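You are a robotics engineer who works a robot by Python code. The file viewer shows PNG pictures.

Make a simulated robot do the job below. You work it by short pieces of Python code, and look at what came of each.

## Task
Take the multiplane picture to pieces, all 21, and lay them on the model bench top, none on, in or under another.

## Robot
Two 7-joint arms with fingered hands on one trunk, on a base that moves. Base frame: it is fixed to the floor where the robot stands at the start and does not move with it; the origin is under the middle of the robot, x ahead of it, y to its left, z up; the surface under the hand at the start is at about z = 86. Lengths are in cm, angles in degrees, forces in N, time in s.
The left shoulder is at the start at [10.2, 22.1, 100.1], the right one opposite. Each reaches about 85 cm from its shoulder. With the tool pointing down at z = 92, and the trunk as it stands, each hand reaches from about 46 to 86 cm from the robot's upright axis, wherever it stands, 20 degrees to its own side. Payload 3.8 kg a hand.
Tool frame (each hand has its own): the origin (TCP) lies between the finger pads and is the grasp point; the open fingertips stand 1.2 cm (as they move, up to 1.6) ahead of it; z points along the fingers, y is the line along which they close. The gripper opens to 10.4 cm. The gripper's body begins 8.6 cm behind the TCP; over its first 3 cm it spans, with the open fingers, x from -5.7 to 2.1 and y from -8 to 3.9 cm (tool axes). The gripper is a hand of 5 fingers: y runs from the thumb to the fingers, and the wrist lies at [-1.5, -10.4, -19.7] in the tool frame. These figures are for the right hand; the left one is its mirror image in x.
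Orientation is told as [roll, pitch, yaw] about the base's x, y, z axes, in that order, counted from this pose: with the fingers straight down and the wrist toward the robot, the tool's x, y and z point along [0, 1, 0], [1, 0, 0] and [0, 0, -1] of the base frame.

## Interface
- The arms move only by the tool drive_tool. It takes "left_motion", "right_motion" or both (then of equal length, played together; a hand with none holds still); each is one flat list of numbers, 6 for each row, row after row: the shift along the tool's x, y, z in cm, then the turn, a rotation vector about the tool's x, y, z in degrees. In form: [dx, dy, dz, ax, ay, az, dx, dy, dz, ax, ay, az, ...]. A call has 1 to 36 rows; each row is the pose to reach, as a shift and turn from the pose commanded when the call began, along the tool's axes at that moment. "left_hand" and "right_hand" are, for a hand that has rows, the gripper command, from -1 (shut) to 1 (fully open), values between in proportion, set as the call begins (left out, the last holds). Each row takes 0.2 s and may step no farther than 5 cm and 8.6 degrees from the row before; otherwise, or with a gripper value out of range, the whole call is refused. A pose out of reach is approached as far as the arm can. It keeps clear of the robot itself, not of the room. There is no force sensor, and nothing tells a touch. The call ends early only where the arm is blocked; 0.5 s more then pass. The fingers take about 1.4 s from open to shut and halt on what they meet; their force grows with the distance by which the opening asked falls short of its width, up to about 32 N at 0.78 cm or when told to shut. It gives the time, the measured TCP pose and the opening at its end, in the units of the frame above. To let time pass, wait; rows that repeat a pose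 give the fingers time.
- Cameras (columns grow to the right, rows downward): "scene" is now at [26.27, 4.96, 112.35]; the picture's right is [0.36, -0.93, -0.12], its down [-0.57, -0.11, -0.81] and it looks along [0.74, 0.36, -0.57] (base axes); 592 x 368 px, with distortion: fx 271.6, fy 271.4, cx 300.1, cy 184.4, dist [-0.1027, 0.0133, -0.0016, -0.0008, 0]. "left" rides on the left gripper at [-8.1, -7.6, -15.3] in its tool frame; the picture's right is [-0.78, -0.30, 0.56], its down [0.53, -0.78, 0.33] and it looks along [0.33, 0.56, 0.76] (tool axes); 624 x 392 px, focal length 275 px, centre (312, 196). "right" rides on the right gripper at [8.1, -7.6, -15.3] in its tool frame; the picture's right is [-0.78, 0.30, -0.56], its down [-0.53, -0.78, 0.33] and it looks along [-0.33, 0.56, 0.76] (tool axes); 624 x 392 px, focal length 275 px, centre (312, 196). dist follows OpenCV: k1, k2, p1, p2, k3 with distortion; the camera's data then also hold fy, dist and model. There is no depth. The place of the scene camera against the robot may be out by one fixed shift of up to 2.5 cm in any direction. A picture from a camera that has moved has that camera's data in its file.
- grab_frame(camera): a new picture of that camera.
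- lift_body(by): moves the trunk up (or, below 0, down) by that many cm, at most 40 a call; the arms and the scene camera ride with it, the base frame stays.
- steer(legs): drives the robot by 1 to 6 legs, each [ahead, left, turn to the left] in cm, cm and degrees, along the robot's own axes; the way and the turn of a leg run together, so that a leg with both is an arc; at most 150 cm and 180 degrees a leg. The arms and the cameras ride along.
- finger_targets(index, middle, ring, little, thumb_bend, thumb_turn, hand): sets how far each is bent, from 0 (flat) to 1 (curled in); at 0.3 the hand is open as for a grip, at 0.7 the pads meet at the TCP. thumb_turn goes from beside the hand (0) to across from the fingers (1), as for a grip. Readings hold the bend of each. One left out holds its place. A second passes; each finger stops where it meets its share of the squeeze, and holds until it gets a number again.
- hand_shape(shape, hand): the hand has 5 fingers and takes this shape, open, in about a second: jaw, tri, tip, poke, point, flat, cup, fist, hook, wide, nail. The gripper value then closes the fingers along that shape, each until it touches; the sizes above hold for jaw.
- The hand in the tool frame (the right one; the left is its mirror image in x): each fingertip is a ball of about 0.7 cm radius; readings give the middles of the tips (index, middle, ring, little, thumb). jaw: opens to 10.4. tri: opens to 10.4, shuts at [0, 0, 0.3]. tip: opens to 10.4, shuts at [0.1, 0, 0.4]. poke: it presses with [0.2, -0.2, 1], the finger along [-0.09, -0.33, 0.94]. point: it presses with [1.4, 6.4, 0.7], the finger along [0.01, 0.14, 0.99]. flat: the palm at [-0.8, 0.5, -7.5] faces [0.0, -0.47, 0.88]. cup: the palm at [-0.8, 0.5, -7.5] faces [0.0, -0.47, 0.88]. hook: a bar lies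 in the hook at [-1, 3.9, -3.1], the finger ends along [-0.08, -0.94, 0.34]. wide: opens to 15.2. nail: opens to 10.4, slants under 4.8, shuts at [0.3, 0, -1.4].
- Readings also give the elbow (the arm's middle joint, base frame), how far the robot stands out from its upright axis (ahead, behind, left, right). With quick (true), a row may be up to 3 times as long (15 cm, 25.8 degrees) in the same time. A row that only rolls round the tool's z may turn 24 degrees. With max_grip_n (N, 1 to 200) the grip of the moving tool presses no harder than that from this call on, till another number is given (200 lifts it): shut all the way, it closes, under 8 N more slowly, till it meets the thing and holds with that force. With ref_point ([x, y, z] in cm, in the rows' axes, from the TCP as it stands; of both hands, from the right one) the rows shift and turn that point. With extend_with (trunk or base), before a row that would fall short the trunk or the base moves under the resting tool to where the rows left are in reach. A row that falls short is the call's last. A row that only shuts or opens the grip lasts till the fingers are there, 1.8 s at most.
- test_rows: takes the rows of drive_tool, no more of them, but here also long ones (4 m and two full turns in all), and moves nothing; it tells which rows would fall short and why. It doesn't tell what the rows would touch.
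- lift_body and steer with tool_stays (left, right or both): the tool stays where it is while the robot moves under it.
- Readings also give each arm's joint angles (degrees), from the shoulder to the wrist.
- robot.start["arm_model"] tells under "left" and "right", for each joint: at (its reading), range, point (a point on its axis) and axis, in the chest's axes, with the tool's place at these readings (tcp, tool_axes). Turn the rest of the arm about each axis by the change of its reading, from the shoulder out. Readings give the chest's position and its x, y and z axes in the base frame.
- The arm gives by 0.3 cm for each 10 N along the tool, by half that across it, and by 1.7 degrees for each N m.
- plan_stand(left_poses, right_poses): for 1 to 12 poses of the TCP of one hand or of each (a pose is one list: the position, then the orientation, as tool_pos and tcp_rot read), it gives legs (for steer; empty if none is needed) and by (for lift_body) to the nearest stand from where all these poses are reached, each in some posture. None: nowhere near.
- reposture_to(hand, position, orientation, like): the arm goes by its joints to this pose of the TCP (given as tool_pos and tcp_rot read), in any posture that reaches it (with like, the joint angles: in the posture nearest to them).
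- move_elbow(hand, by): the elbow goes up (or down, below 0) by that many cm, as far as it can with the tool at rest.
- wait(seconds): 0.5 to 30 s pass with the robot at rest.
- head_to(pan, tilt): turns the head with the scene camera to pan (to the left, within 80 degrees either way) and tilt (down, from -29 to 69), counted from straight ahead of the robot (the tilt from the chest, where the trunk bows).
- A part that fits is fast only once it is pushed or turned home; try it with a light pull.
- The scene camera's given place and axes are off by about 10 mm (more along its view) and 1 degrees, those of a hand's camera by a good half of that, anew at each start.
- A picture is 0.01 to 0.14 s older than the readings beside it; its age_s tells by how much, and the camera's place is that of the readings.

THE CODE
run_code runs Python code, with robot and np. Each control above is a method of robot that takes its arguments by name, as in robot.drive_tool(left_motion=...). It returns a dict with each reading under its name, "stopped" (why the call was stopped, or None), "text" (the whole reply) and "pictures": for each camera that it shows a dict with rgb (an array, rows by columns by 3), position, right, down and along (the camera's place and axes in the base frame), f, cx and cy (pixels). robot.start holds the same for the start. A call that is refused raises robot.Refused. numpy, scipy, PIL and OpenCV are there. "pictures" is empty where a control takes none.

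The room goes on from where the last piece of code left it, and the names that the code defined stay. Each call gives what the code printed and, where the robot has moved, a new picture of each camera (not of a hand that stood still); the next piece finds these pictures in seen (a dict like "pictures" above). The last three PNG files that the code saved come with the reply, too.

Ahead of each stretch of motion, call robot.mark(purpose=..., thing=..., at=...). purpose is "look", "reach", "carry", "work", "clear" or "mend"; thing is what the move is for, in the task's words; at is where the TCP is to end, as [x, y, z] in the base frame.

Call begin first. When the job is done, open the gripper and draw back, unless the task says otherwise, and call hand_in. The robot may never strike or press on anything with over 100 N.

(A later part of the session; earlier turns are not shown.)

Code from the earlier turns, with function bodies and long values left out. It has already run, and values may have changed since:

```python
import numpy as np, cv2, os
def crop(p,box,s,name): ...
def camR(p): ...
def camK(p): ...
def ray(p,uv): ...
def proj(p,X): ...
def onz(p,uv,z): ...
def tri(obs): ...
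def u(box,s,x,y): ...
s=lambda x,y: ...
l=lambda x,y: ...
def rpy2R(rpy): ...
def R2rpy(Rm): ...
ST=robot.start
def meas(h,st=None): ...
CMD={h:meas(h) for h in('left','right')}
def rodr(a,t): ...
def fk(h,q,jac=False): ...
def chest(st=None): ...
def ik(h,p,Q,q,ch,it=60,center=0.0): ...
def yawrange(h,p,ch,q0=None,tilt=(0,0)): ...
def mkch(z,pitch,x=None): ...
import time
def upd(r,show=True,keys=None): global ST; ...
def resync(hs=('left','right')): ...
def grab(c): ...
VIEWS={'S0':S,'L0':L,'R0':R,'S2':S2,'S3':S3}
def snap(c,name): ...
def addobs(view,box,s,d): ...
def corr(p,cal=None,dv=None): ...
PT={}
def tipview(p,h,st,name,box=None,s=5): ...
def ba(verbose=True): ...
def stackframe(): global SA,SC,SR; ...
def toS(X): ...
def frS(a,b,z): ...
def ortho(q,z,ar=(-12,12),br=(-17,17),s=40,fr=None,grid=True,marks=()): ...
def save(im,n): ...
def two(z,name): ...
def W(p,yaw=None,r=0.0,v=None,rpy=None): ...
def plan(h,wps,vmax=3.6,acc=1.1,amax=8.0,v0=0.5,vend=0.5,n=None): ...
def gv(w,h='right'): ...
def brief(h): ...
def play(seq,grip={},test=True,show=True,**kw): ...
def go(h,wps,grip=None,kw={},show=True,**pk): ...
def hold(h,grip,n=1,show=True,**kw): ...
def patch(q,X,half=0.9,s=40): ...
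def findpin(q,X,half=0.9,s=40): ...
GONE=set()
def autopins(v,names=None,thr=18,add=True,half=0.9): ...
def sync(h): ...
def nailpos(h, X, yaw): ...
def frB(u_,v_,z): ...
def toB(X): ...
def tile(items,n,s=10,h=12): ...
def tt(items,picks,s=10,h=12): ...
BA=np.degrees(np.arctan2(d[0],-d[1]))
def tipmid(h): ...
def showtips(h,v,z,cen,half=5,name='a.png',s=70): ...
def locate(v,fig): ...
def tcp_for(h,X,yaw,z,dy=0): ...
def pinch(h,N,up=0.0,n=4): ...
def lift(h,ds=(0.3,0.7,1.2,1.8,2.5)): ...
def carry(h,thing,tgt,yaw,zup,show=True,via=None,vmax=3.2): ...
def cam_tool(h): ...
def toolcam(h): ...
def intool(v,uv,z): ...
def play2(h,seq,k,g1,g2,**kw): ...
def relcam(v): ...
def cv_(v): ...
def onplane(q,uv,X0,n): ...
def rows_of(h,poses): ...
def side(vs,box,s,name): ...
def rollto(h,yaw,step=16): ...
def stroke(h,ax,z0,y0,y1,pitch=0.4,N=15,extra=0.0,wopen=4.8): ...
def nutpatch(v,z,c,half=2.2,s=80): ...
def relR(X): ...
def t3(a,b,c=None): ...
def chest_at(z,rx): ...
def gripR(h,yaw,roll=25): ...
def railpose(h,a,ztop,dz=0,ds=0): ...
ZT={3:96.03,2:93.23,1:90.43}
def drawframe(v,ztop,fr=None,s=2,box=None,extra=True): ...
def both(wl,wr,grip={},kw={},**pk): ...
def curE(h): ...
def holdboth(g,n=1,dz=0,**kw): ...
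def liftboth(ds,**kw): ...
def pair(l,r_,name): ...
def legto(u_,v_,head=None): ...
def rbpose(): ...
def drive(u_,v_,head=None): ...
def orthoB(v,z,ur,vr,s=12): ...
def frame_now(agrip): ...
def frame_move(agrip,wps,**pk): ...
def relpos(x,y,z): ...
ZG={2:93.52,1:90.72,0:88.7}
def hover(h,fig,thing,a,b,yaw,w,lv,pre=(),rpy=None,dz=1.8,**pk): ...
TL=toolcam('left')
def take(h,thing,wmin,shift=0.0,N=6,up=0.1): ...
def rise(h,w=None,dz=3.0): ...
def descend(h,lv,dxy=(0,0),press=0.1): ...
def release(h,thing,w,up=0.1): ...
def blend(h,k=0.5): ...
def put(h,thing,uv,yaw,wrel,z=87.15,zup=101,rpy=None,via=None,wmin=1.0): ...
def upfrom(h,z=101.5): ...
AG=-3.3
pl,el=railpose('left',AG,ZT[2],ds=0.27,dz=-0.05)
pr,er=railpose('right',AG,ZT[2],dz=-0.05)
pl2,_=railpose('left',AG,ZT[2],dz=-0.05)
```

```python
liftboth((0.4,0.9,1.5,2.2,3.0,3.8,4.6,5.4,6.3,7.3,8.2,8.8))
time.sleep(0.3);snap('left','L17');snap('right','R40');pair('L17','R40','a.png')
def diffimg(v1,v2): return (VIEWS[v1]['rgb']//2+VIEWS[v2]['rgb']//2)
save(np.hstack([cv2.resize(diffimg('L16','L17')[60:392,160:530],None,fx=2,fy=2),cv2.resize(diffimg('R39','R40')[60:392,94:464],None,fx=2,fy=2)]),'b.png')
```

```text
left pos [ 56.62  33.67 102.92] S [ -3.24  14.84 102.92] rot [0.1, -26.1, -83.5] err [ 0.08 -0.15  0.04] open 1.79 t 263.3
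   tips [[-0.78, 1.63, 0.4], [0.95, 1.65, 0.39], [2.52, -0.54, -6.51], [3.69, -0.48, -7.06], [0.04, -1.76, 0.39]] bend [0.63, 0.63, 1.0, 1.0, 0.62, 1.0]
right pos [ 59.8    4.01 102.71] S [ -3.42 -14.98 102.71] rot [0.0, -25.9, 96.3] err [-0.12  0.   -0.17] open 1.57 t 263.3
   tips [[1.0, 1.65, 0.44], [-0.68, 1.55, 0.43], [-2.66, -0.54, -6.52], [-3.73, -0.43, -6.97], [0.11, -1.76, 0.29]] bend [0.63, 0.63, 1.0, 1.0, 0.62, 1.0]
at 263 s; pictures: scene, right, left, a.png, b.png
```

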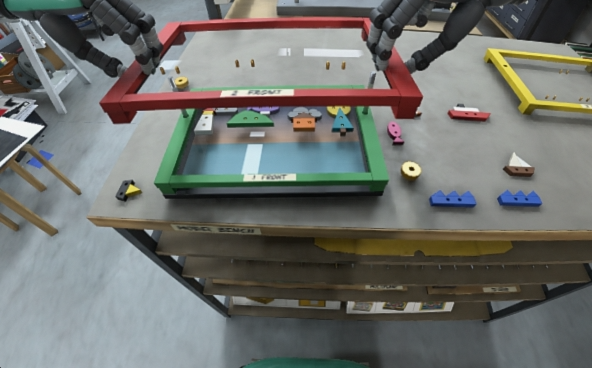

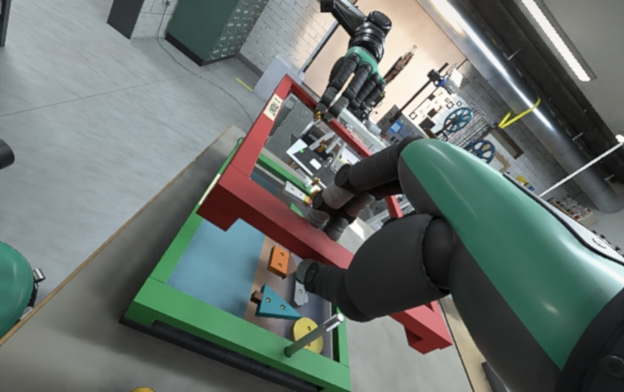

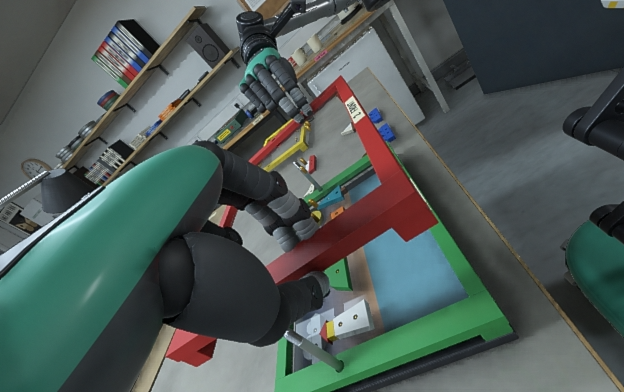

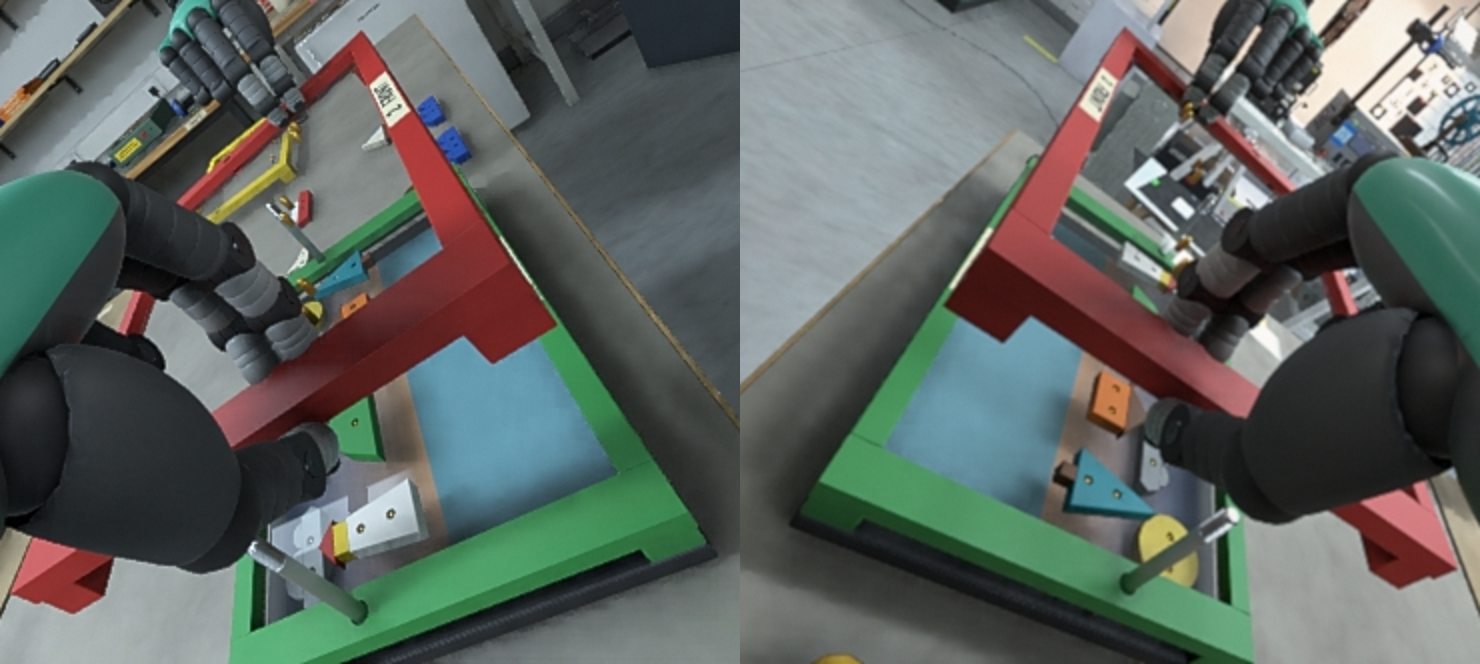

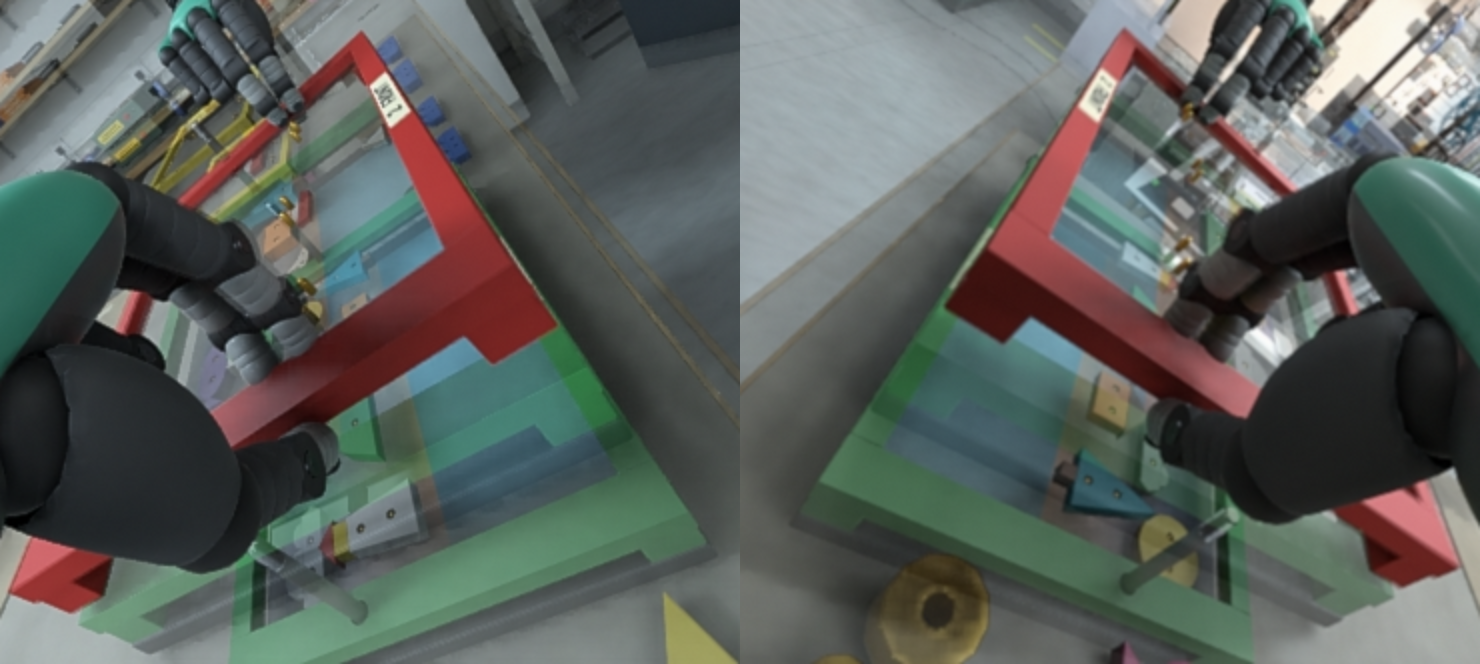

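```python
robot.mark(purpose='carry',thing='red frame 2',at=list(frB(37.7,39.6,88.4).round(1)))
drive(-26.3,54.5)
c,yaw=frame_now(AG);print(toB(c),yaw)
tg=frB(40.8,54.5,89.3)
frame_move(AG,[W([tg[0],tg[1],c[2]],BA,r=6),W(tg,v=1.6)],vmax=2.4,acc=0.6,vend=0.4,v0=0.3)
time.sleep(0.3);snap('left','L18');snap('right','R41');pair('L18','R41','a.png');print(ST['left_elbow'],ST['right_elbow'])
```

```text
leg [9.87, -19.18, -0.2]
robot [21.46, -9.98, 3.1] [-26.4   54.21] stopped None
left pos [ 67.41  15.27 102.83] S [  5.41  -4.65 102.83] rot [0.0, -25.8, -83.6] err [0. 0. 0.] open 1.74 t 265.6
   tips [[-0.96, 1.58, 0.41], [0.95, 1.65, 0.39], [2.52, -0.54, -6.51], [3.69, -0.48, -7.06], [0.04, -1.76, 0.39]] bend [0.63, 0.63, 1.0, 1.0, 0.62, 1.0]
right pos [ 70.74 -14.59 102.82] S [  5.35 -34.7  102.82] rot [-0.4, -25.8, 96.4] err [0. 0. 0.] open 1.59 t 265.6
   tips [[1.0, 1.65, 0.44], [-0.92, 1.61, 0.38], [-2.66, -0.54, -6.52], [-3.73, -0.43, -6.97], [-0.05, -1.8, 0.3]] bend [0.63, 0.63, 1.0, 1.0, 0.62, 1.0]
[25.04 46.56] 6.363356870337535
left pos [84.53  8.45 89.3 ] S [ 21.65 -13.36  89.3 ] rot [0.0, -26.0, -86.5] err [ 0.16 -0.06 -0.01] open 1.75 t 269.6
   tips [[-0.79, 1.58, 0.42], [0.76, 1.6, 0.48], [2.52, -0.54, -6.51], [3.69, -0.48, -7.06], [-0.08, -1.76, 0.16]] bend [0.63, 0.63, 1.0, 1.0, 0.62, 1.0]
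right pos [ 86.   -21.6   89.27] S [ 19.72 -43.39  89.27] rot [-0.3, -26.0, 93.6] err [-0.15 -0.12 -0.03] open 1.61 t 269.6
   tips [[0.82, 1.58, 0.39], [-0.98, 1.6, 0.44], [-2.66, -0.54, -6.52], [-3.73, -0.43, -6.97], [0.0, -1.61, 0.32]] bend [0.63, 0.63, 1.0, 1.0, 0.62, 1.0]
[52.36, 24.89, 106.32] [55.71, -41.31, 104.49]
at 270 s; pictures: scene, right, left, a.png
```

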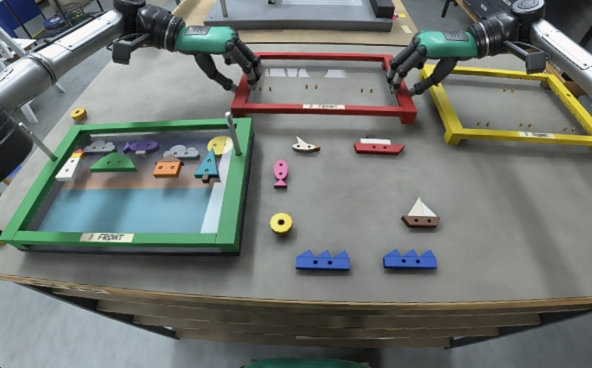

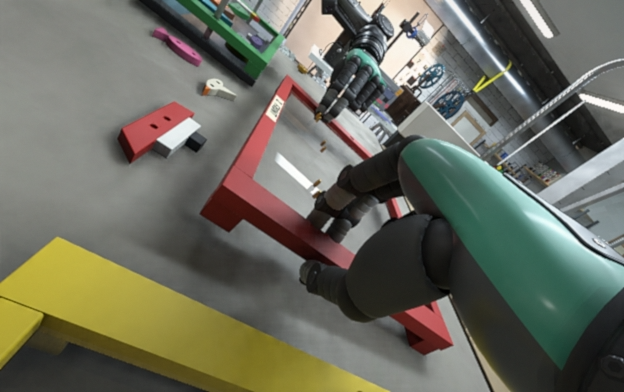

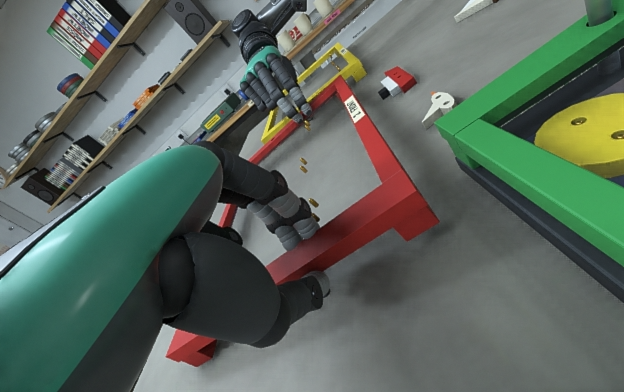

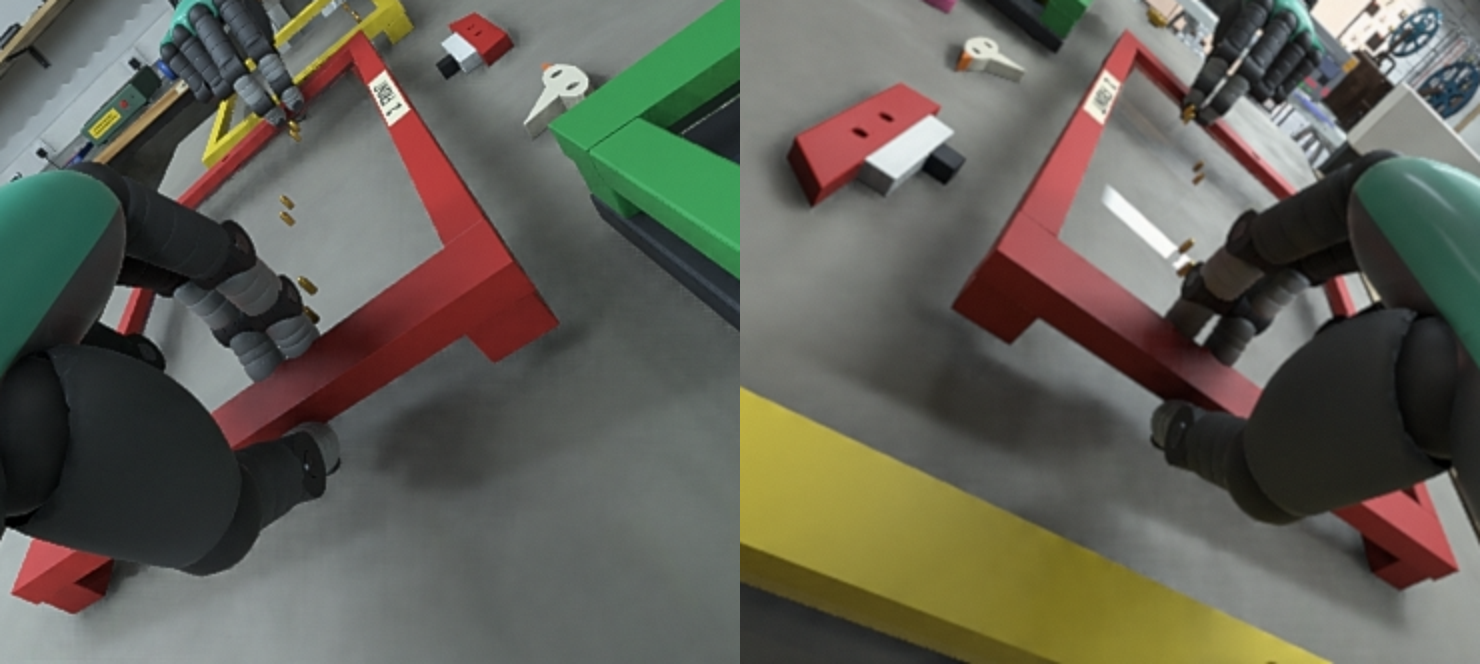

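```python
liftboth((-0.35,-0.65,-0.9,-1.1))
robot.mark(purpose='clear',thing='red frame 2',at=list((CMD['left'][0]+[0,0,16]).round(1)))
holdboth(gv(3.4),n=3,dz=0.12,max_grip_n=200)
assert ST['left_opening']>2.8 and ST['right_opening']>2.8
time.sleep(0.3);snap('left','L19');snap('right','R42');pair('L19','R42','a.png')
```

```text
left pos [84.51  8.5  88.38] S [ 21.63 -13.31  88.38] rot [0.4, -26.1, -86.7] err [ 0.14 -0.01  0.17] open 1.8 t 270.7
   tips [[-0.79, 1.58, 0.42], [0.76, 1.6, 0.48], [2.52, -0.54, -6.51], [3.69, -0.48, -7.06], [-0.08, -1.76, 0.16]] bend [0.63, 0.63, 1.0, 1.0, 0.62, 1.0]
right pos [ 86.23 -21.41  88.44] S [ 19.97 -43.22  88.44] rot [-0.7, -26.1, 93.7] err [0.08 0.07 0.24] open 1.64 t 270.7
   tips [[0.82, 1.58, 0.39], [-0.98, 1.6, 0.44], [-2.66, -0.54, -6.52], [-3.73, -0.43, -6.97], [-0.16, -1.7, 0.27]] bend [0.63, 0.63, 1.0, 1.0, 0.62, 1.0]
left pos [84.51  8.52 88.22] S [ 21.64 -13.29  88.22] rot [0.1, -25.8, -86.6] err [ 0.14  0.01 -0.11] open 3.27 t 271.7
   tips [[-0.87, 2.36, 0.47], [0.8, 2.39, 0.39], [2.49, -0.7, -6.27], [3.68, -0.66, -6.94], [0.01, -2.5, 0.3]] bend [0.57, 0.57, 1.0, 1.0, 0.57, 1.0]
right pos [ 86.21 -21.47  88.28] S [ 19.94 -43.28  88.28] rot [-0.5, -26.2, 93.7] err [ 0.06  0.01 -0.04] open 3.15 t 271.7
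   tips [[0.75, 2.36, 0.42], [-0.82, 2.52, 0.4], [-2.5, -0.68, -6.24], [-3.7, -0.66, -6.79], [-0.12, -2.39, 0.34]] bend [0.57, 0.56, 1.0, 1.0, 0.58, 1.0]
at 272 s; pictures: scene, right, left, a.png
```

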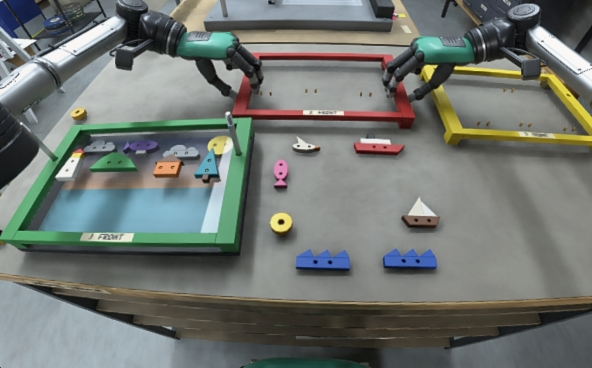

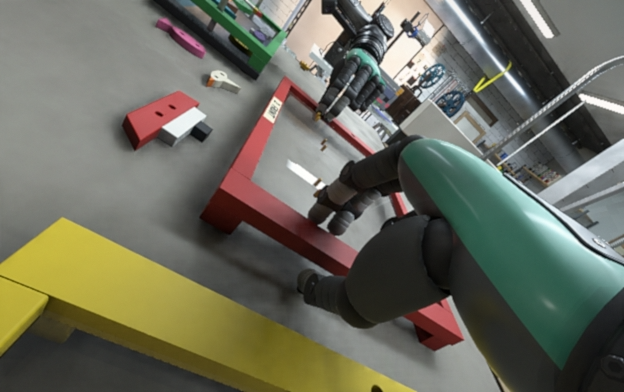

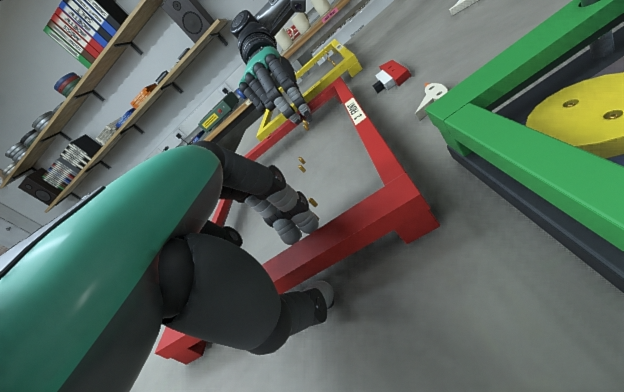

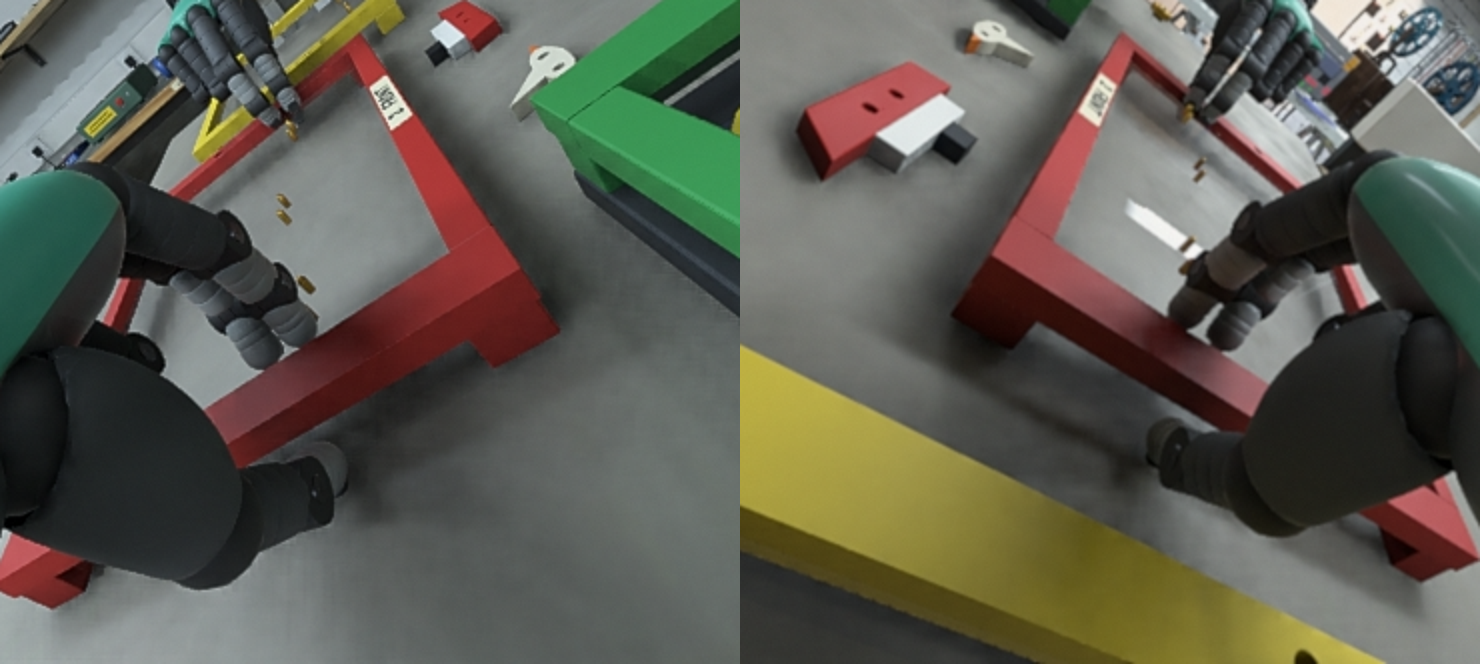

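```python
q=cv_('S5');tp,tR=VIEWS['R3']['tool']
for nm,uv,y in [('thumb left',(237,240),-5),('thumb right',(378,260),-5),('thumb low right',(382,450),-4.5),('thumb low left',(300,450),-4.5),('little',(622,300),0),('hand',(632,160),2)]:
    X=onplane(q,u((230,60),7,*uv),tp+tR@[0,y,0],tR[:,1]);print(nm,tR.T@(X-tp))
pl=CMD['left'][0].copy();pr=CMD['right'][0].copy()
both([W(pl+[0,0,4],r=1.5),W(relpos(60,17,103),rpy=[0,0,-45],r=6),W(relpos(53,13,104),rpy=[0,0,0])],
     [W(pr+[0,0,4],r=1.5),W(relpos(60,-17,103),rpy=[0,0,93],r=6),W(relpos(53,-17,104),rpy=[0,0,96])])
print(ST['left_elbow'],ST['right_elbow'],ST['stands out'])
assert ST['left_elbow'][2]>100
robot.mark(purpose='reach',thing='hill figure',at=list(frS(2.3,4.2,90.7).round(1)))
drive(-35.5,34.5)
r=upd(robot.hand_shape(shape='tip',hand='left'),False)
time.sleep(0.3);snap('left','L20');snap('right','R43');snap('scene','S19')
for v in('L20','R43'):
    o=autopins(v,add=False);print({k:(x[2]@SR)[:2].round(2).tolist() for k,x in o.items()})
z1=PT['hill1'][2];print(z1)
save(ortho(cv_('L11'),z1,(-3,7),(-1,17),65),'a.png')
save(np.hstack([ortho(cv_('N7'),z1,(-3,7),(-15,-2),55),ortho(cv_('R43'),z1,(-3,7),(-15,-2),55)]),'b.png')
```

```text
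thumb left [ 1.39 -5.   -9.22]
thumb right [-1.63 -5.   -9.09]
thumb low right [-1.29 -4.5  -3.99]
thumb low left [ 0.67 -4.5  -3.71]
little [-5.92 -0.   -5.74]
hand [-5.71  2.   -8.21]
left pos [ 73.79   5.7  104.1 ] S [ 10.67 -14.88 104.1 ] rot [-0.2, -0.2, -0.3] err [ 0.11 -0.18  0.1 ] open 3.49 t 275.4
   tips [[-0.87, 2.44, 0.47], [0.8, 2.39, 0.39], [2.49, -0.68, -5.38], [3.58, -0.86, -6.15], [0.01, -2.5, 0.3]] bend [0.57, 0.57, 0.95, 0.96, 0.56, 1.0]
right pos [ 75.34 -24.12 103.94] S [  8.85 -44.69 103.94] rot [0.0, 0.1, 96.1] err [ 0.04 -0.04 -0.06] open 3.56 t 275.4
   tips [[0.89, 2.36, 0.42], [-0.91, 2.37, 0.44], [-2.44, -0.71, -5.49], [-3.61, -0.86, -6.19], [0.0, -2.48, 0.31]] bend [0.57, 0.57, 0.95, 0.96, 0.56, 1.0]
[43.81, 34.0, 121.7] [51.58, -50.58, 113.05] [60.0, 33.8, 49.4, 49.6]
leg [-9.15, 19.69, 0.3]
robot [11.77, 9.09, 3.6] [-34.94  34.6 ] stopped None
left pos [ 63.36  25.36 103.99] S [  2.52   5.83 103.99] rot [0.0, -0.1, 0.1] err [0. 0. 0.] open 3.49 t 277.7
   tips [[-0.87, 2.44, 0.47], [0.8, 2.39, 0.39], [2.49, -0.68, -5.38], [3.58, -0.86, -6.15], [0.01, -2.5, 0.3]] bend [0.57, 0.57, 0.95, 0.96, 0.56, 1.0]
right pos [ 65.    -4.66 104.1 ] S [  0.77 -24.19 104.1 ] rot [-0.1, 0.0, 96.4] err [0. 0. 0.] open 3.56 t 277.7
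   tips [[0.89, 2.36, 0.42], [-0.91, 2.37, 0.44], [-2.44, -0.71, -5.49], [-3.61, -0.86, -6.19], [0.0, -2.48, 0.31]] bend [0.57, 0.57, 0.95, 0.96, 0.56, 1.0]
L20 16 pins, median offset (stack axes) [ 0.1  -0.05] ['tree1', 'tree2', 'house1', 'house2', 'hill1', 'hill2', 'light1', 'light2', 'sun1', 'sun2', 'cloudR1', 'cloudR2', 'cloudL1', 'cloudL2', 'air1', 'air2']
{'tree1': [0.12, -0.05], 'tree2': [0.1, -0.05], 'house1': [0.1, -0.05], 'house2': [0.1, -0.05], 'hill1': [0.08, -0.05], 'hill2': [0.1, -0.05], 'light1': [0.08, -0.05], 'light2': [0.08, -0.05], 'sun1': [0.12, -0.05], 'sun2': [0.12, -0.05], 'cloudR1': [0.1, -0.05], 'cloudR2': [0.13, -0.08], 'cloudL1': [0.1, -0.05], 'cloudL2': [0.1, -0.05], 'air1': [0.12, -0.05], 'air2': [0.1, -0.02]}
R43 4 pins, median offset (stack axes) [-0.   -0.15] ['tree1', 'tree2', 'house2', 'air2']
{'tree1': [-0.0, -0.15], 'tree2': [0.0, -0.15], 'house2': [-0.0, -0.22], 'air2': [-0.02, -0.1]}
90.52475826080082
at 279 s; pictures: scene, right, left, a.png, b.png
```

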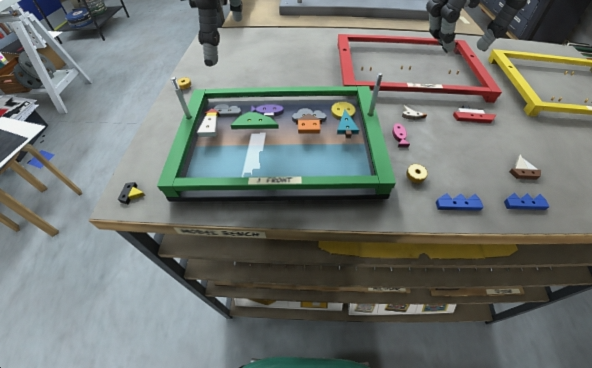

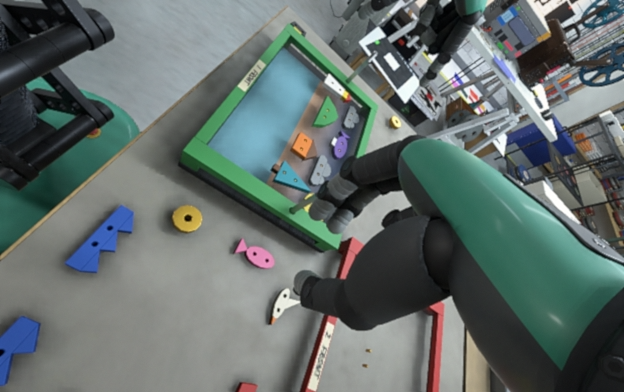

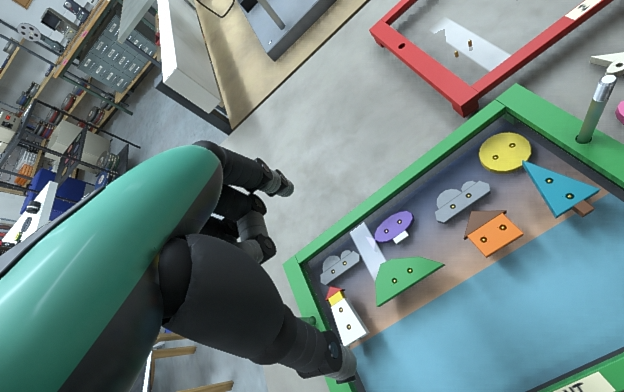

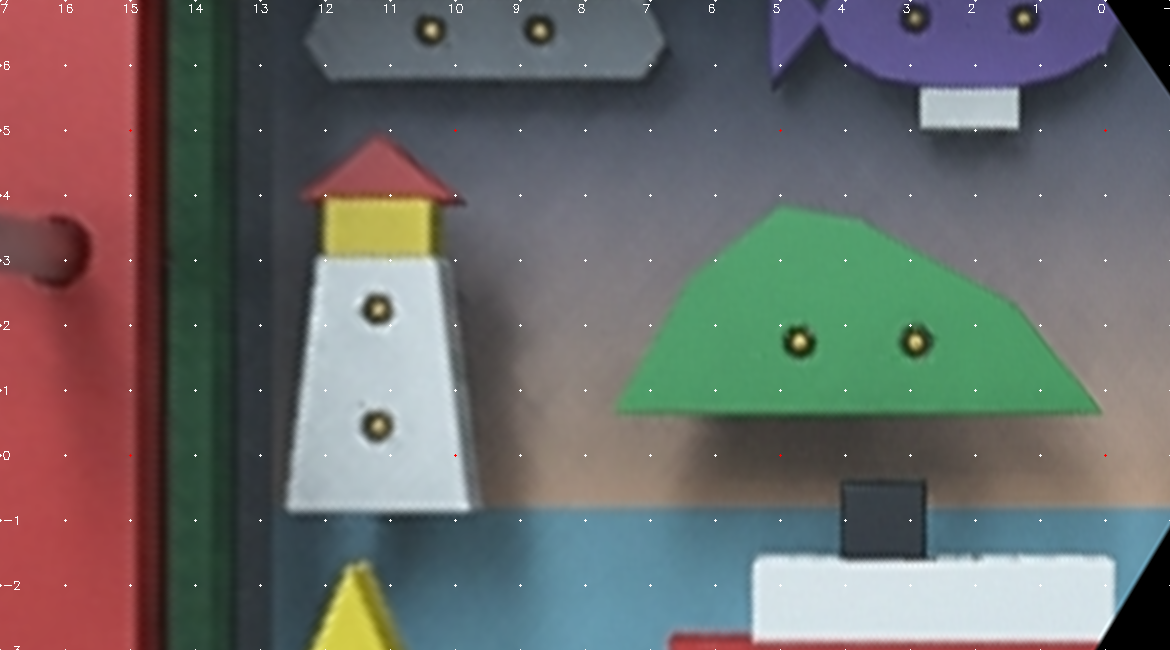

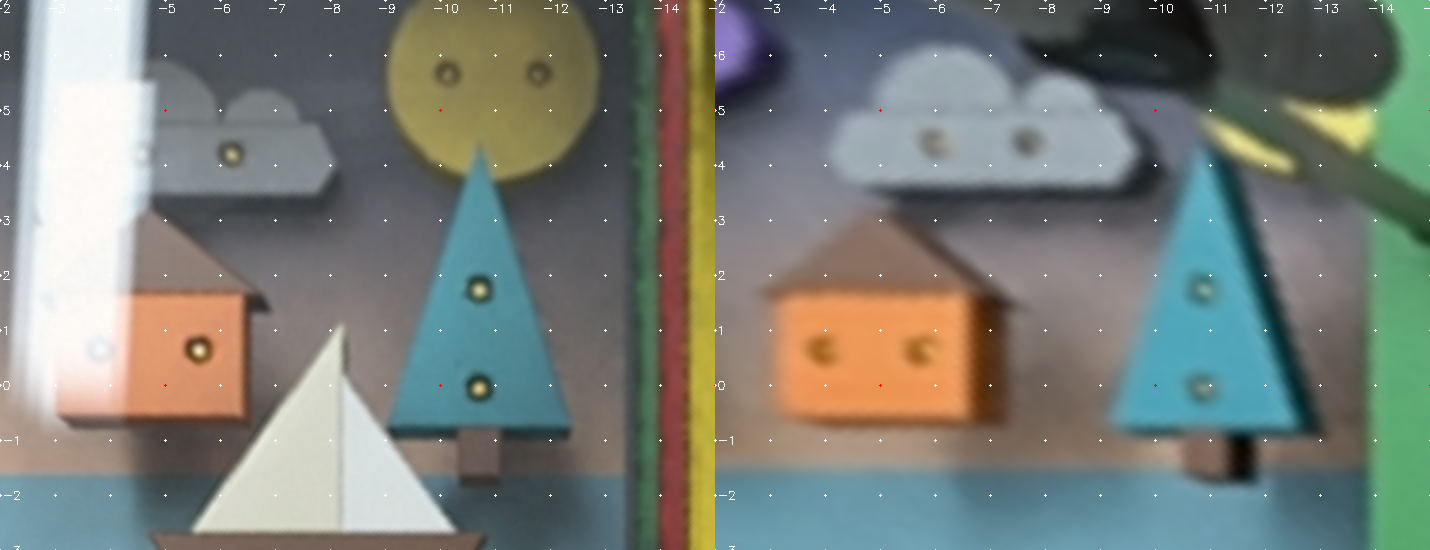

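```python
def hover(h,fig,thing,a,b,yaw,w,lv,pre=(),rpy=None,dz=1.8,**pk):
    tg=frS(a,b,ZG[lv]);robot.mark(purpose='reach',thing=thing,at=list(tg.round(1)))
    e=rpy if rpy is not None else [0,0,SA+yaw]
    go(h,list(pre)+[W([tg[0],tg[1],100.5],rpy=e,r=2.5),W(tg+[0,0,dz])],grip=gv(w,h),**pk)
    time.sleep(0.4);v=h[0].upper()+'h_'+fig;snap(h,v);off=locate(v,fig)
    m=toS(ST[h+'_tool_pos']);print('target - tool',np.array([a,b])+((off@SR)[:2] if off is not None else 0)-m[:2])
    return v,off
v,off=hover('left','hill','hill figure',2.27,4.2,0,4.2,1)
showtips('left',v,90.5,(2.3,4.2),half=4.5)
```

```text
left pos [63.4  23.58 92.65] S [ 2.36  4.05 92.65] rot [0.0, 0.1, 6.3] err [ 0.11 -0.13  0.13] open 4.21 t 281.3
   tips ([0.07, 2.82, 0.42], [0.0, -2.95, 0.35]) bend [0.54, 0.93, 0.95, 0.96, 0.54, 1.0]
hill pin offsets [array([ 0.07, -0.07]), array([ 0.1 , -0.07])]
target - tool [-0.    0.07]
tips in S [array([ 5.18,  4.12, 92.23]), array([-0.59,  4.06, 92.31])]
at 281 s; pictures: scene, left, a.png
```

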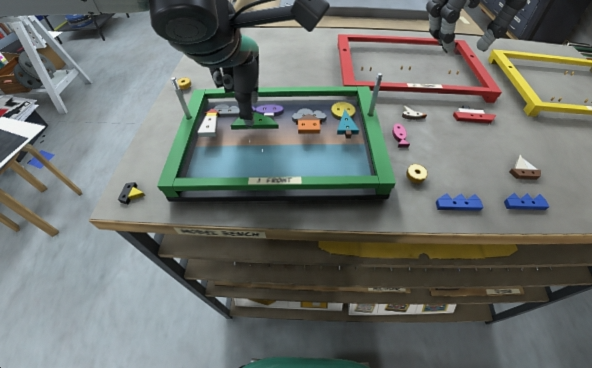

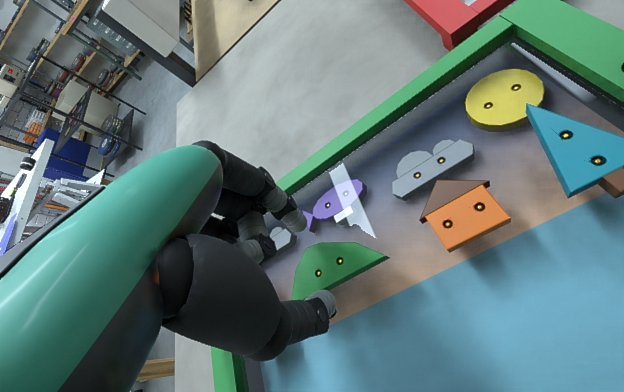

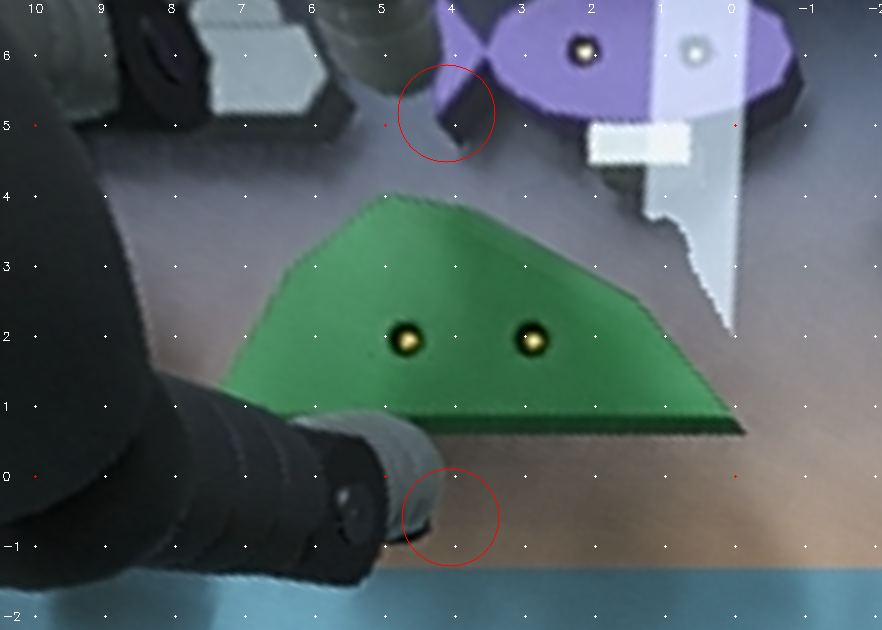

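```python
blend('left',0.5)
descend('left',1,(0.03,0.1),press=0.08)
take('left','hill figure',2.2)
```

```text
left pos [63.49 23.69 90.83] S [ 2.46  4.15 90.83] rot [0.0, -0.1, 6.5] err [ 0.12 -0.06  0.19] open 4.22 t 282.4
   tips ([-0.01, 2.75, 0.38], [0.0, -2.95, 0.35]) bend [0.54, 0.93, 0.95, 0.96, 0.54, 1.0]
left pos [63.48 23.67 90.87] S [ 2.45  4.13 90.87] rot [0.0, 0.0, 6.3] err [ 0.11 -0.08  0.13] open 2.73 t 283.7
   tips ([-0.01, 2.15, 0.42], [0.01, -2.16, 0.32]) bend [0.59, 0.94, 0.96, 0.97, 0.6, 1.0]
left pos [63.46 23.63 92.82] S [ 2.42  4.1  92.82] rot [0.0, 0.0, 6.3] err [ 0.09 -0.12  0.08] open 2.69 t 285.0
   tips ([-0.1, 2.02, 0.43], [0.01, -2.16, 0.32]) bend [0.59, 1.0, 1.0, 1.0, 0.61, 1.0]
at 285 s; pictures: scene, left, a.png
```

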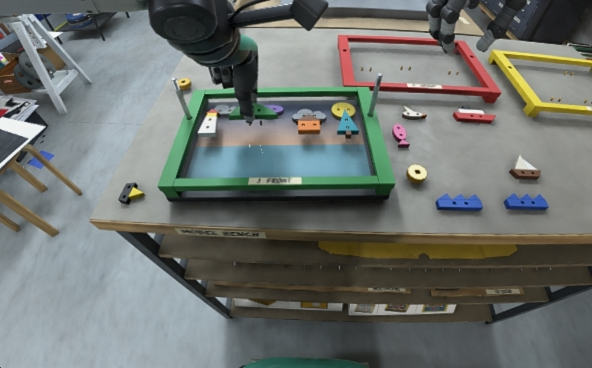

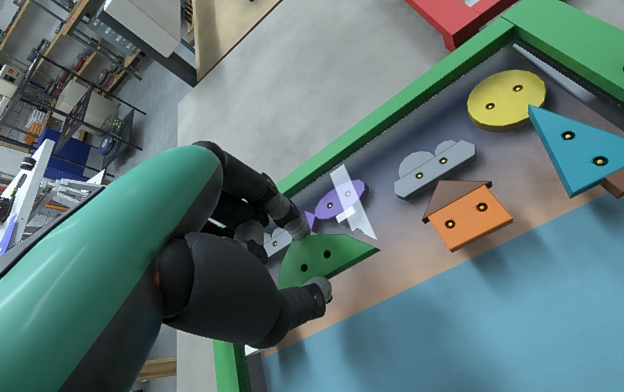

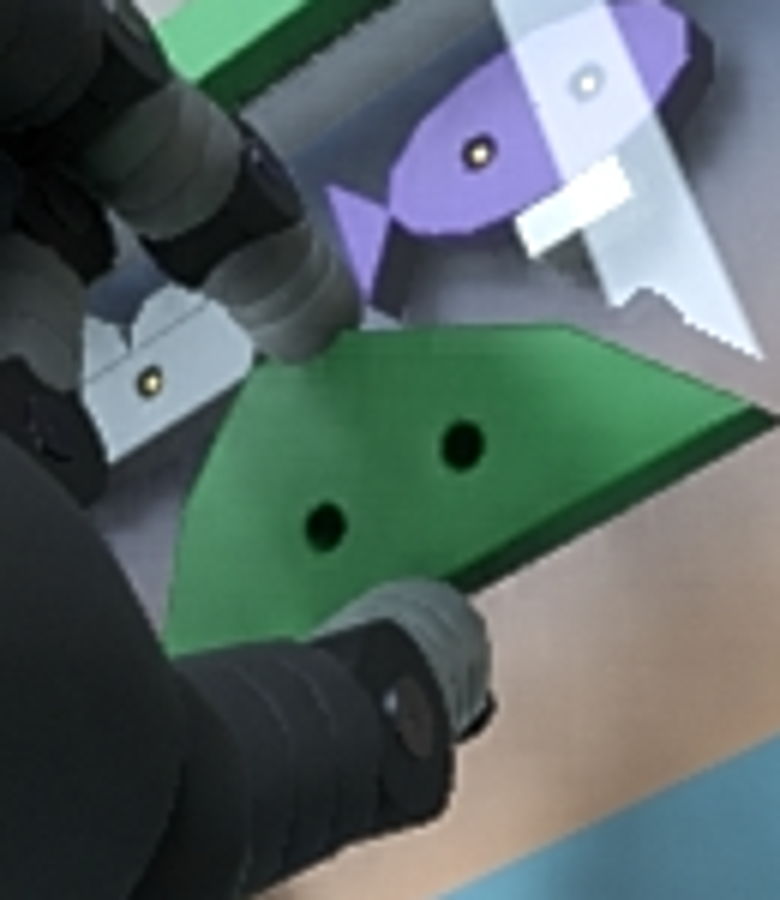

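```python
GONE.add('hill')
put('left','hill figure',(35,20.5),0,4.8,z=87.22,zup=95.5)
```

```text
left pos [80.6  27.31 87.23] S [19.87  5.82 87.23] rot [0.2, 0.0, 3.6] err [-0.15  0.    0.01] open 2.69 t 287.8
   tips ([-0.1, 2.02, 0.43], [0.01, -2.16, 0.32]) bend [0.59, 1.0, 1.0, 1.0, 0.61, 1.0]
left pos [80.62 27.29 87.28] S [19.89  5.8  87.28] rot [0.2, 0.0, 3.6] err [-0.13 -0.02 -0.02] open 4.72 t 289.6
   tips ([0.02, 3.09, 0.37], [-0.01, -3.25, 0.38]) bend [0.52, 0.93, 0.95, 0.96, 0.52, 1.0]
at 290 s; pictures: scene, left, b.png
```

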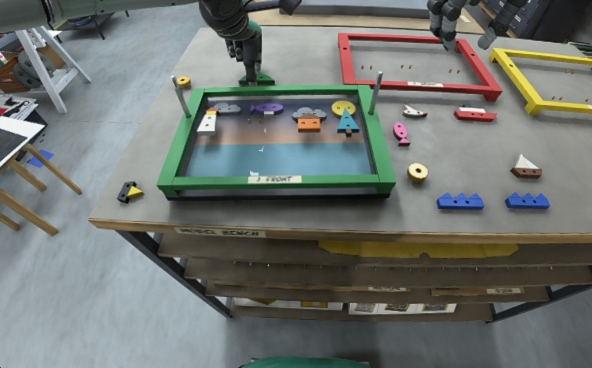

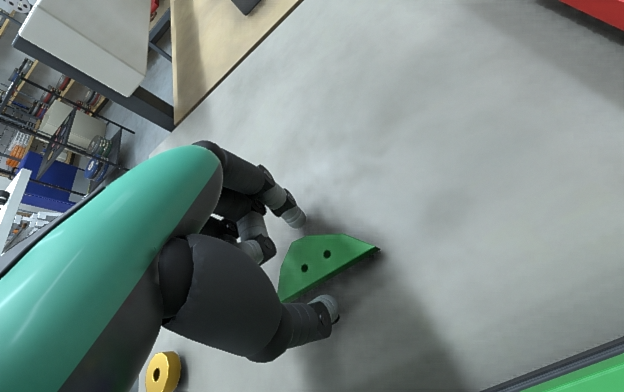

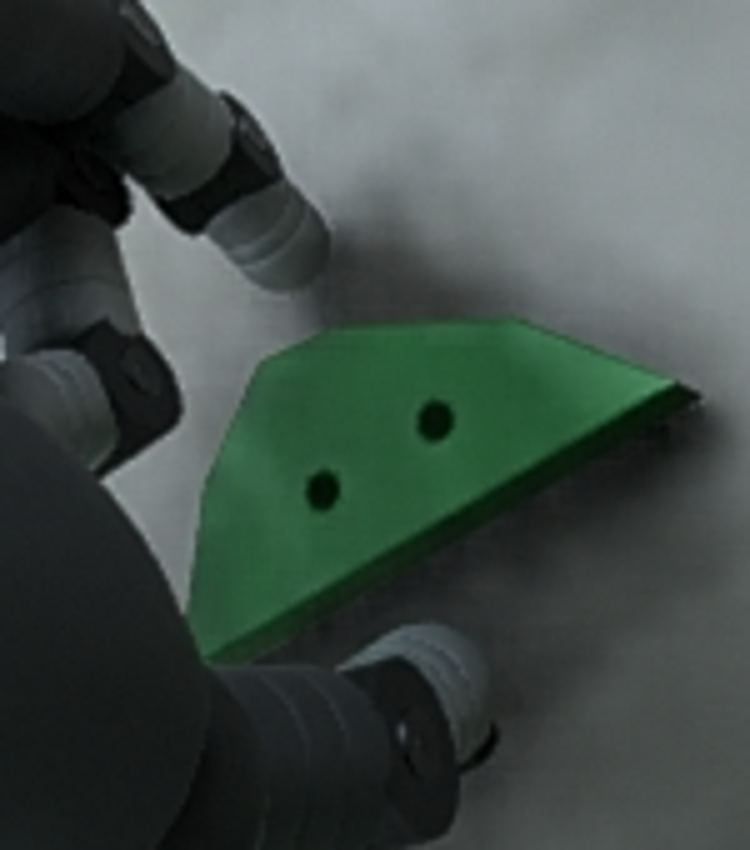

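```python
v,off=hover('left','light','lighthouse figure',1.25,10.95,90,3.1,1,pre=upfrom('left',101)+[W(frS(6,9.5,101.5),rpy=[-8,0,SA+55],r=3)],rpy=[-15,0,SA+90])
tipview(VIEWS[v],'left',ST,'a.png',(250,180,380,330),7);crop(snap('scene','S20'),(140,40,280,170),7,'b.png')
```

```text
left pos [61.41 30.44 92.48] S [ 1.16 11.1  92.48] rot [-15.0, -0.2, 96.5] err [-0.11  0.13 -0.04] open 3.05 t 294.0
   tips ([-0.03, 2.21, 0.37], [0.02, -2.23, 0.28]) bend [0.58, 0.93, 0.95, 0.96, 0.59, 1.0]
light pin offsets [array([0.05, 0.08]), array([0.08, 0.08])]
target - tool [ 0.16 -0.07]
at 294 s; pictures: scene, left, a.png, b.png
```

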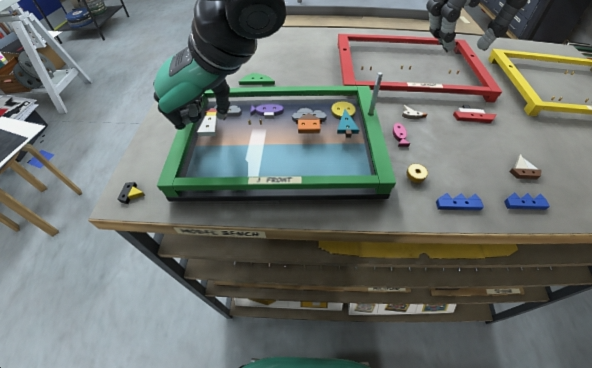

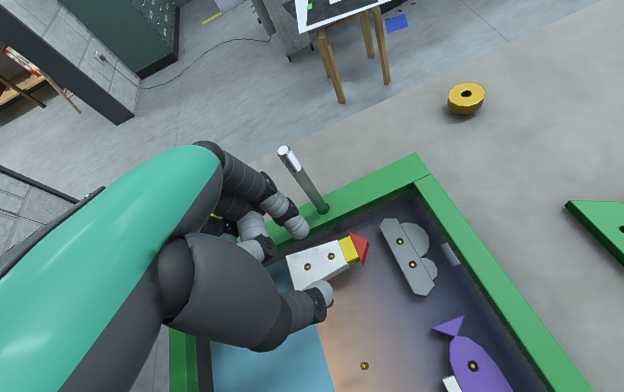

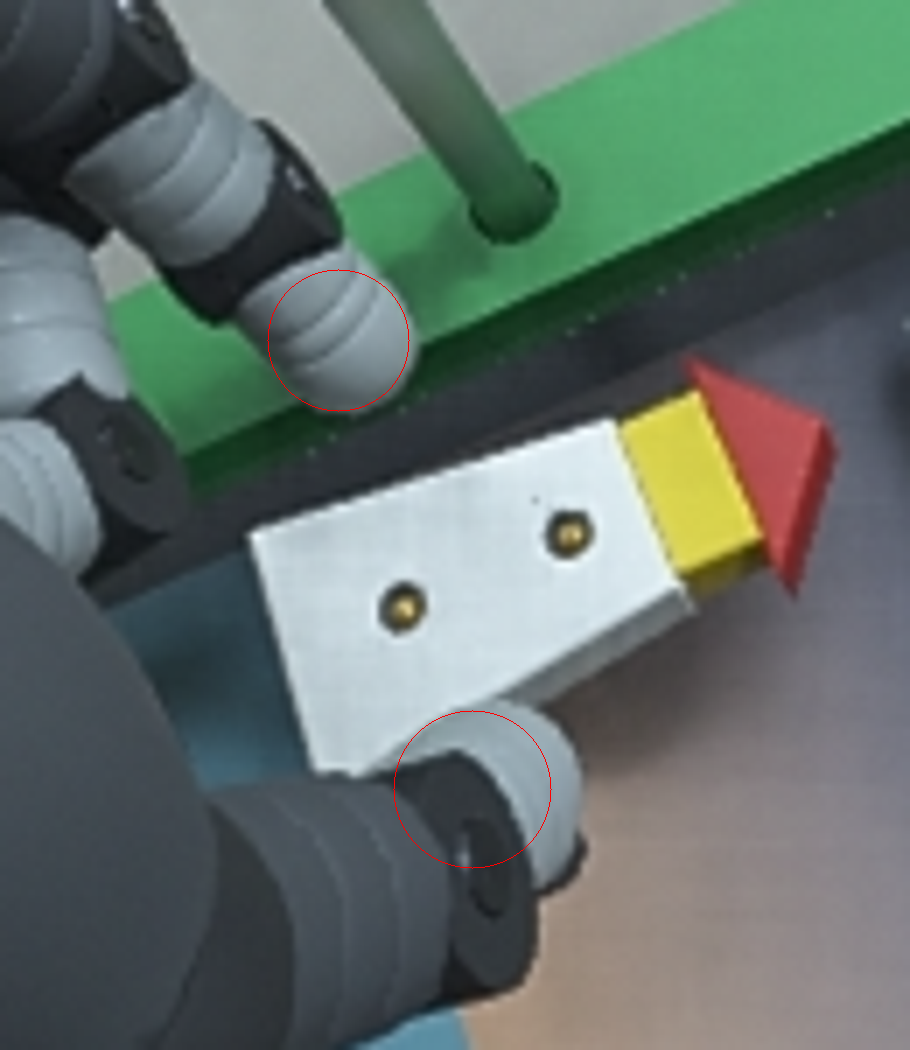

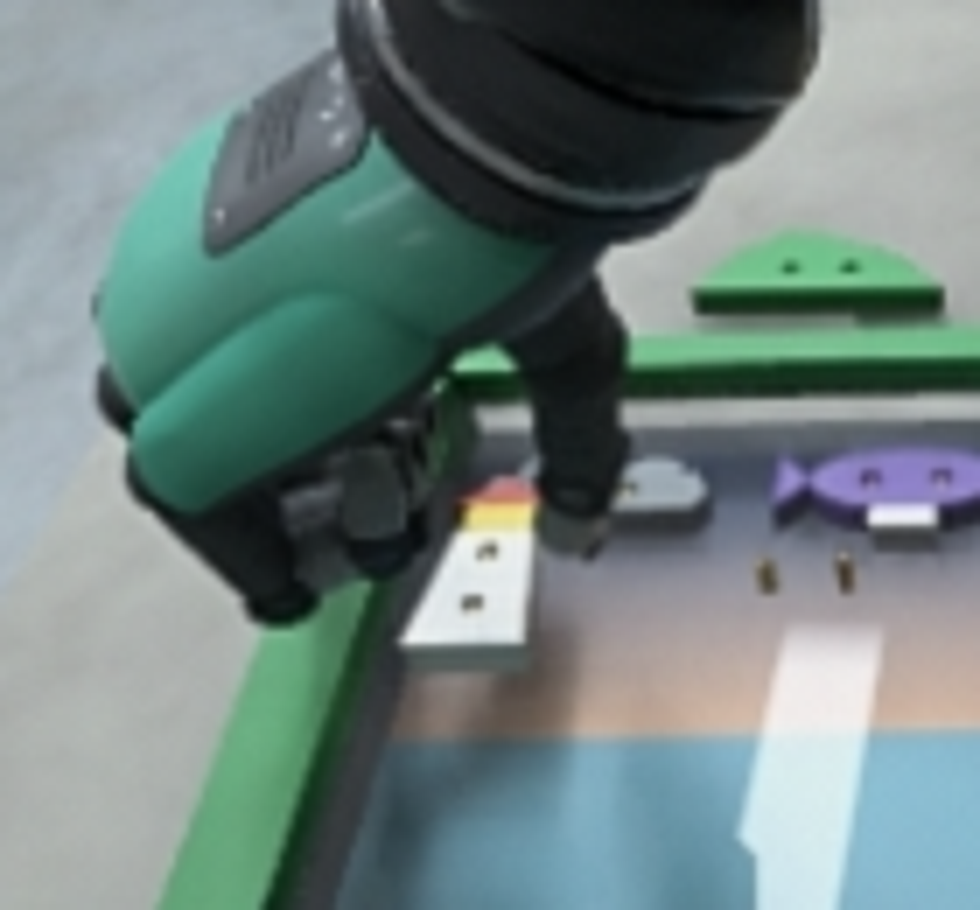

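```python
o,d=ray(TL,u((250,180),7,356,354));print('index',o+d*(0.42-o[2])/d[2])
for nm,uv,z in [('edge front',(248,535),90.48),('edge back',(612,418),90.48),('rail',(420,348),90.43),('rail',(190,458),90.43),('rail',(700,222),90.43)]:
    print(nm,intool(v,u((250,180),7,*uv),z))
```

```text
index [-0.07  2.12  0.42]
edge front [2.35 1.61 1.45]
edge back [-1.45  1.13  2.46]
rail [0.11 2.76 2.1 ]
rail [2.76 2.73 1.39]
rail [-2.98  2.72  2.93]
at 294 s; pictures: none, as the robot has not moved
```

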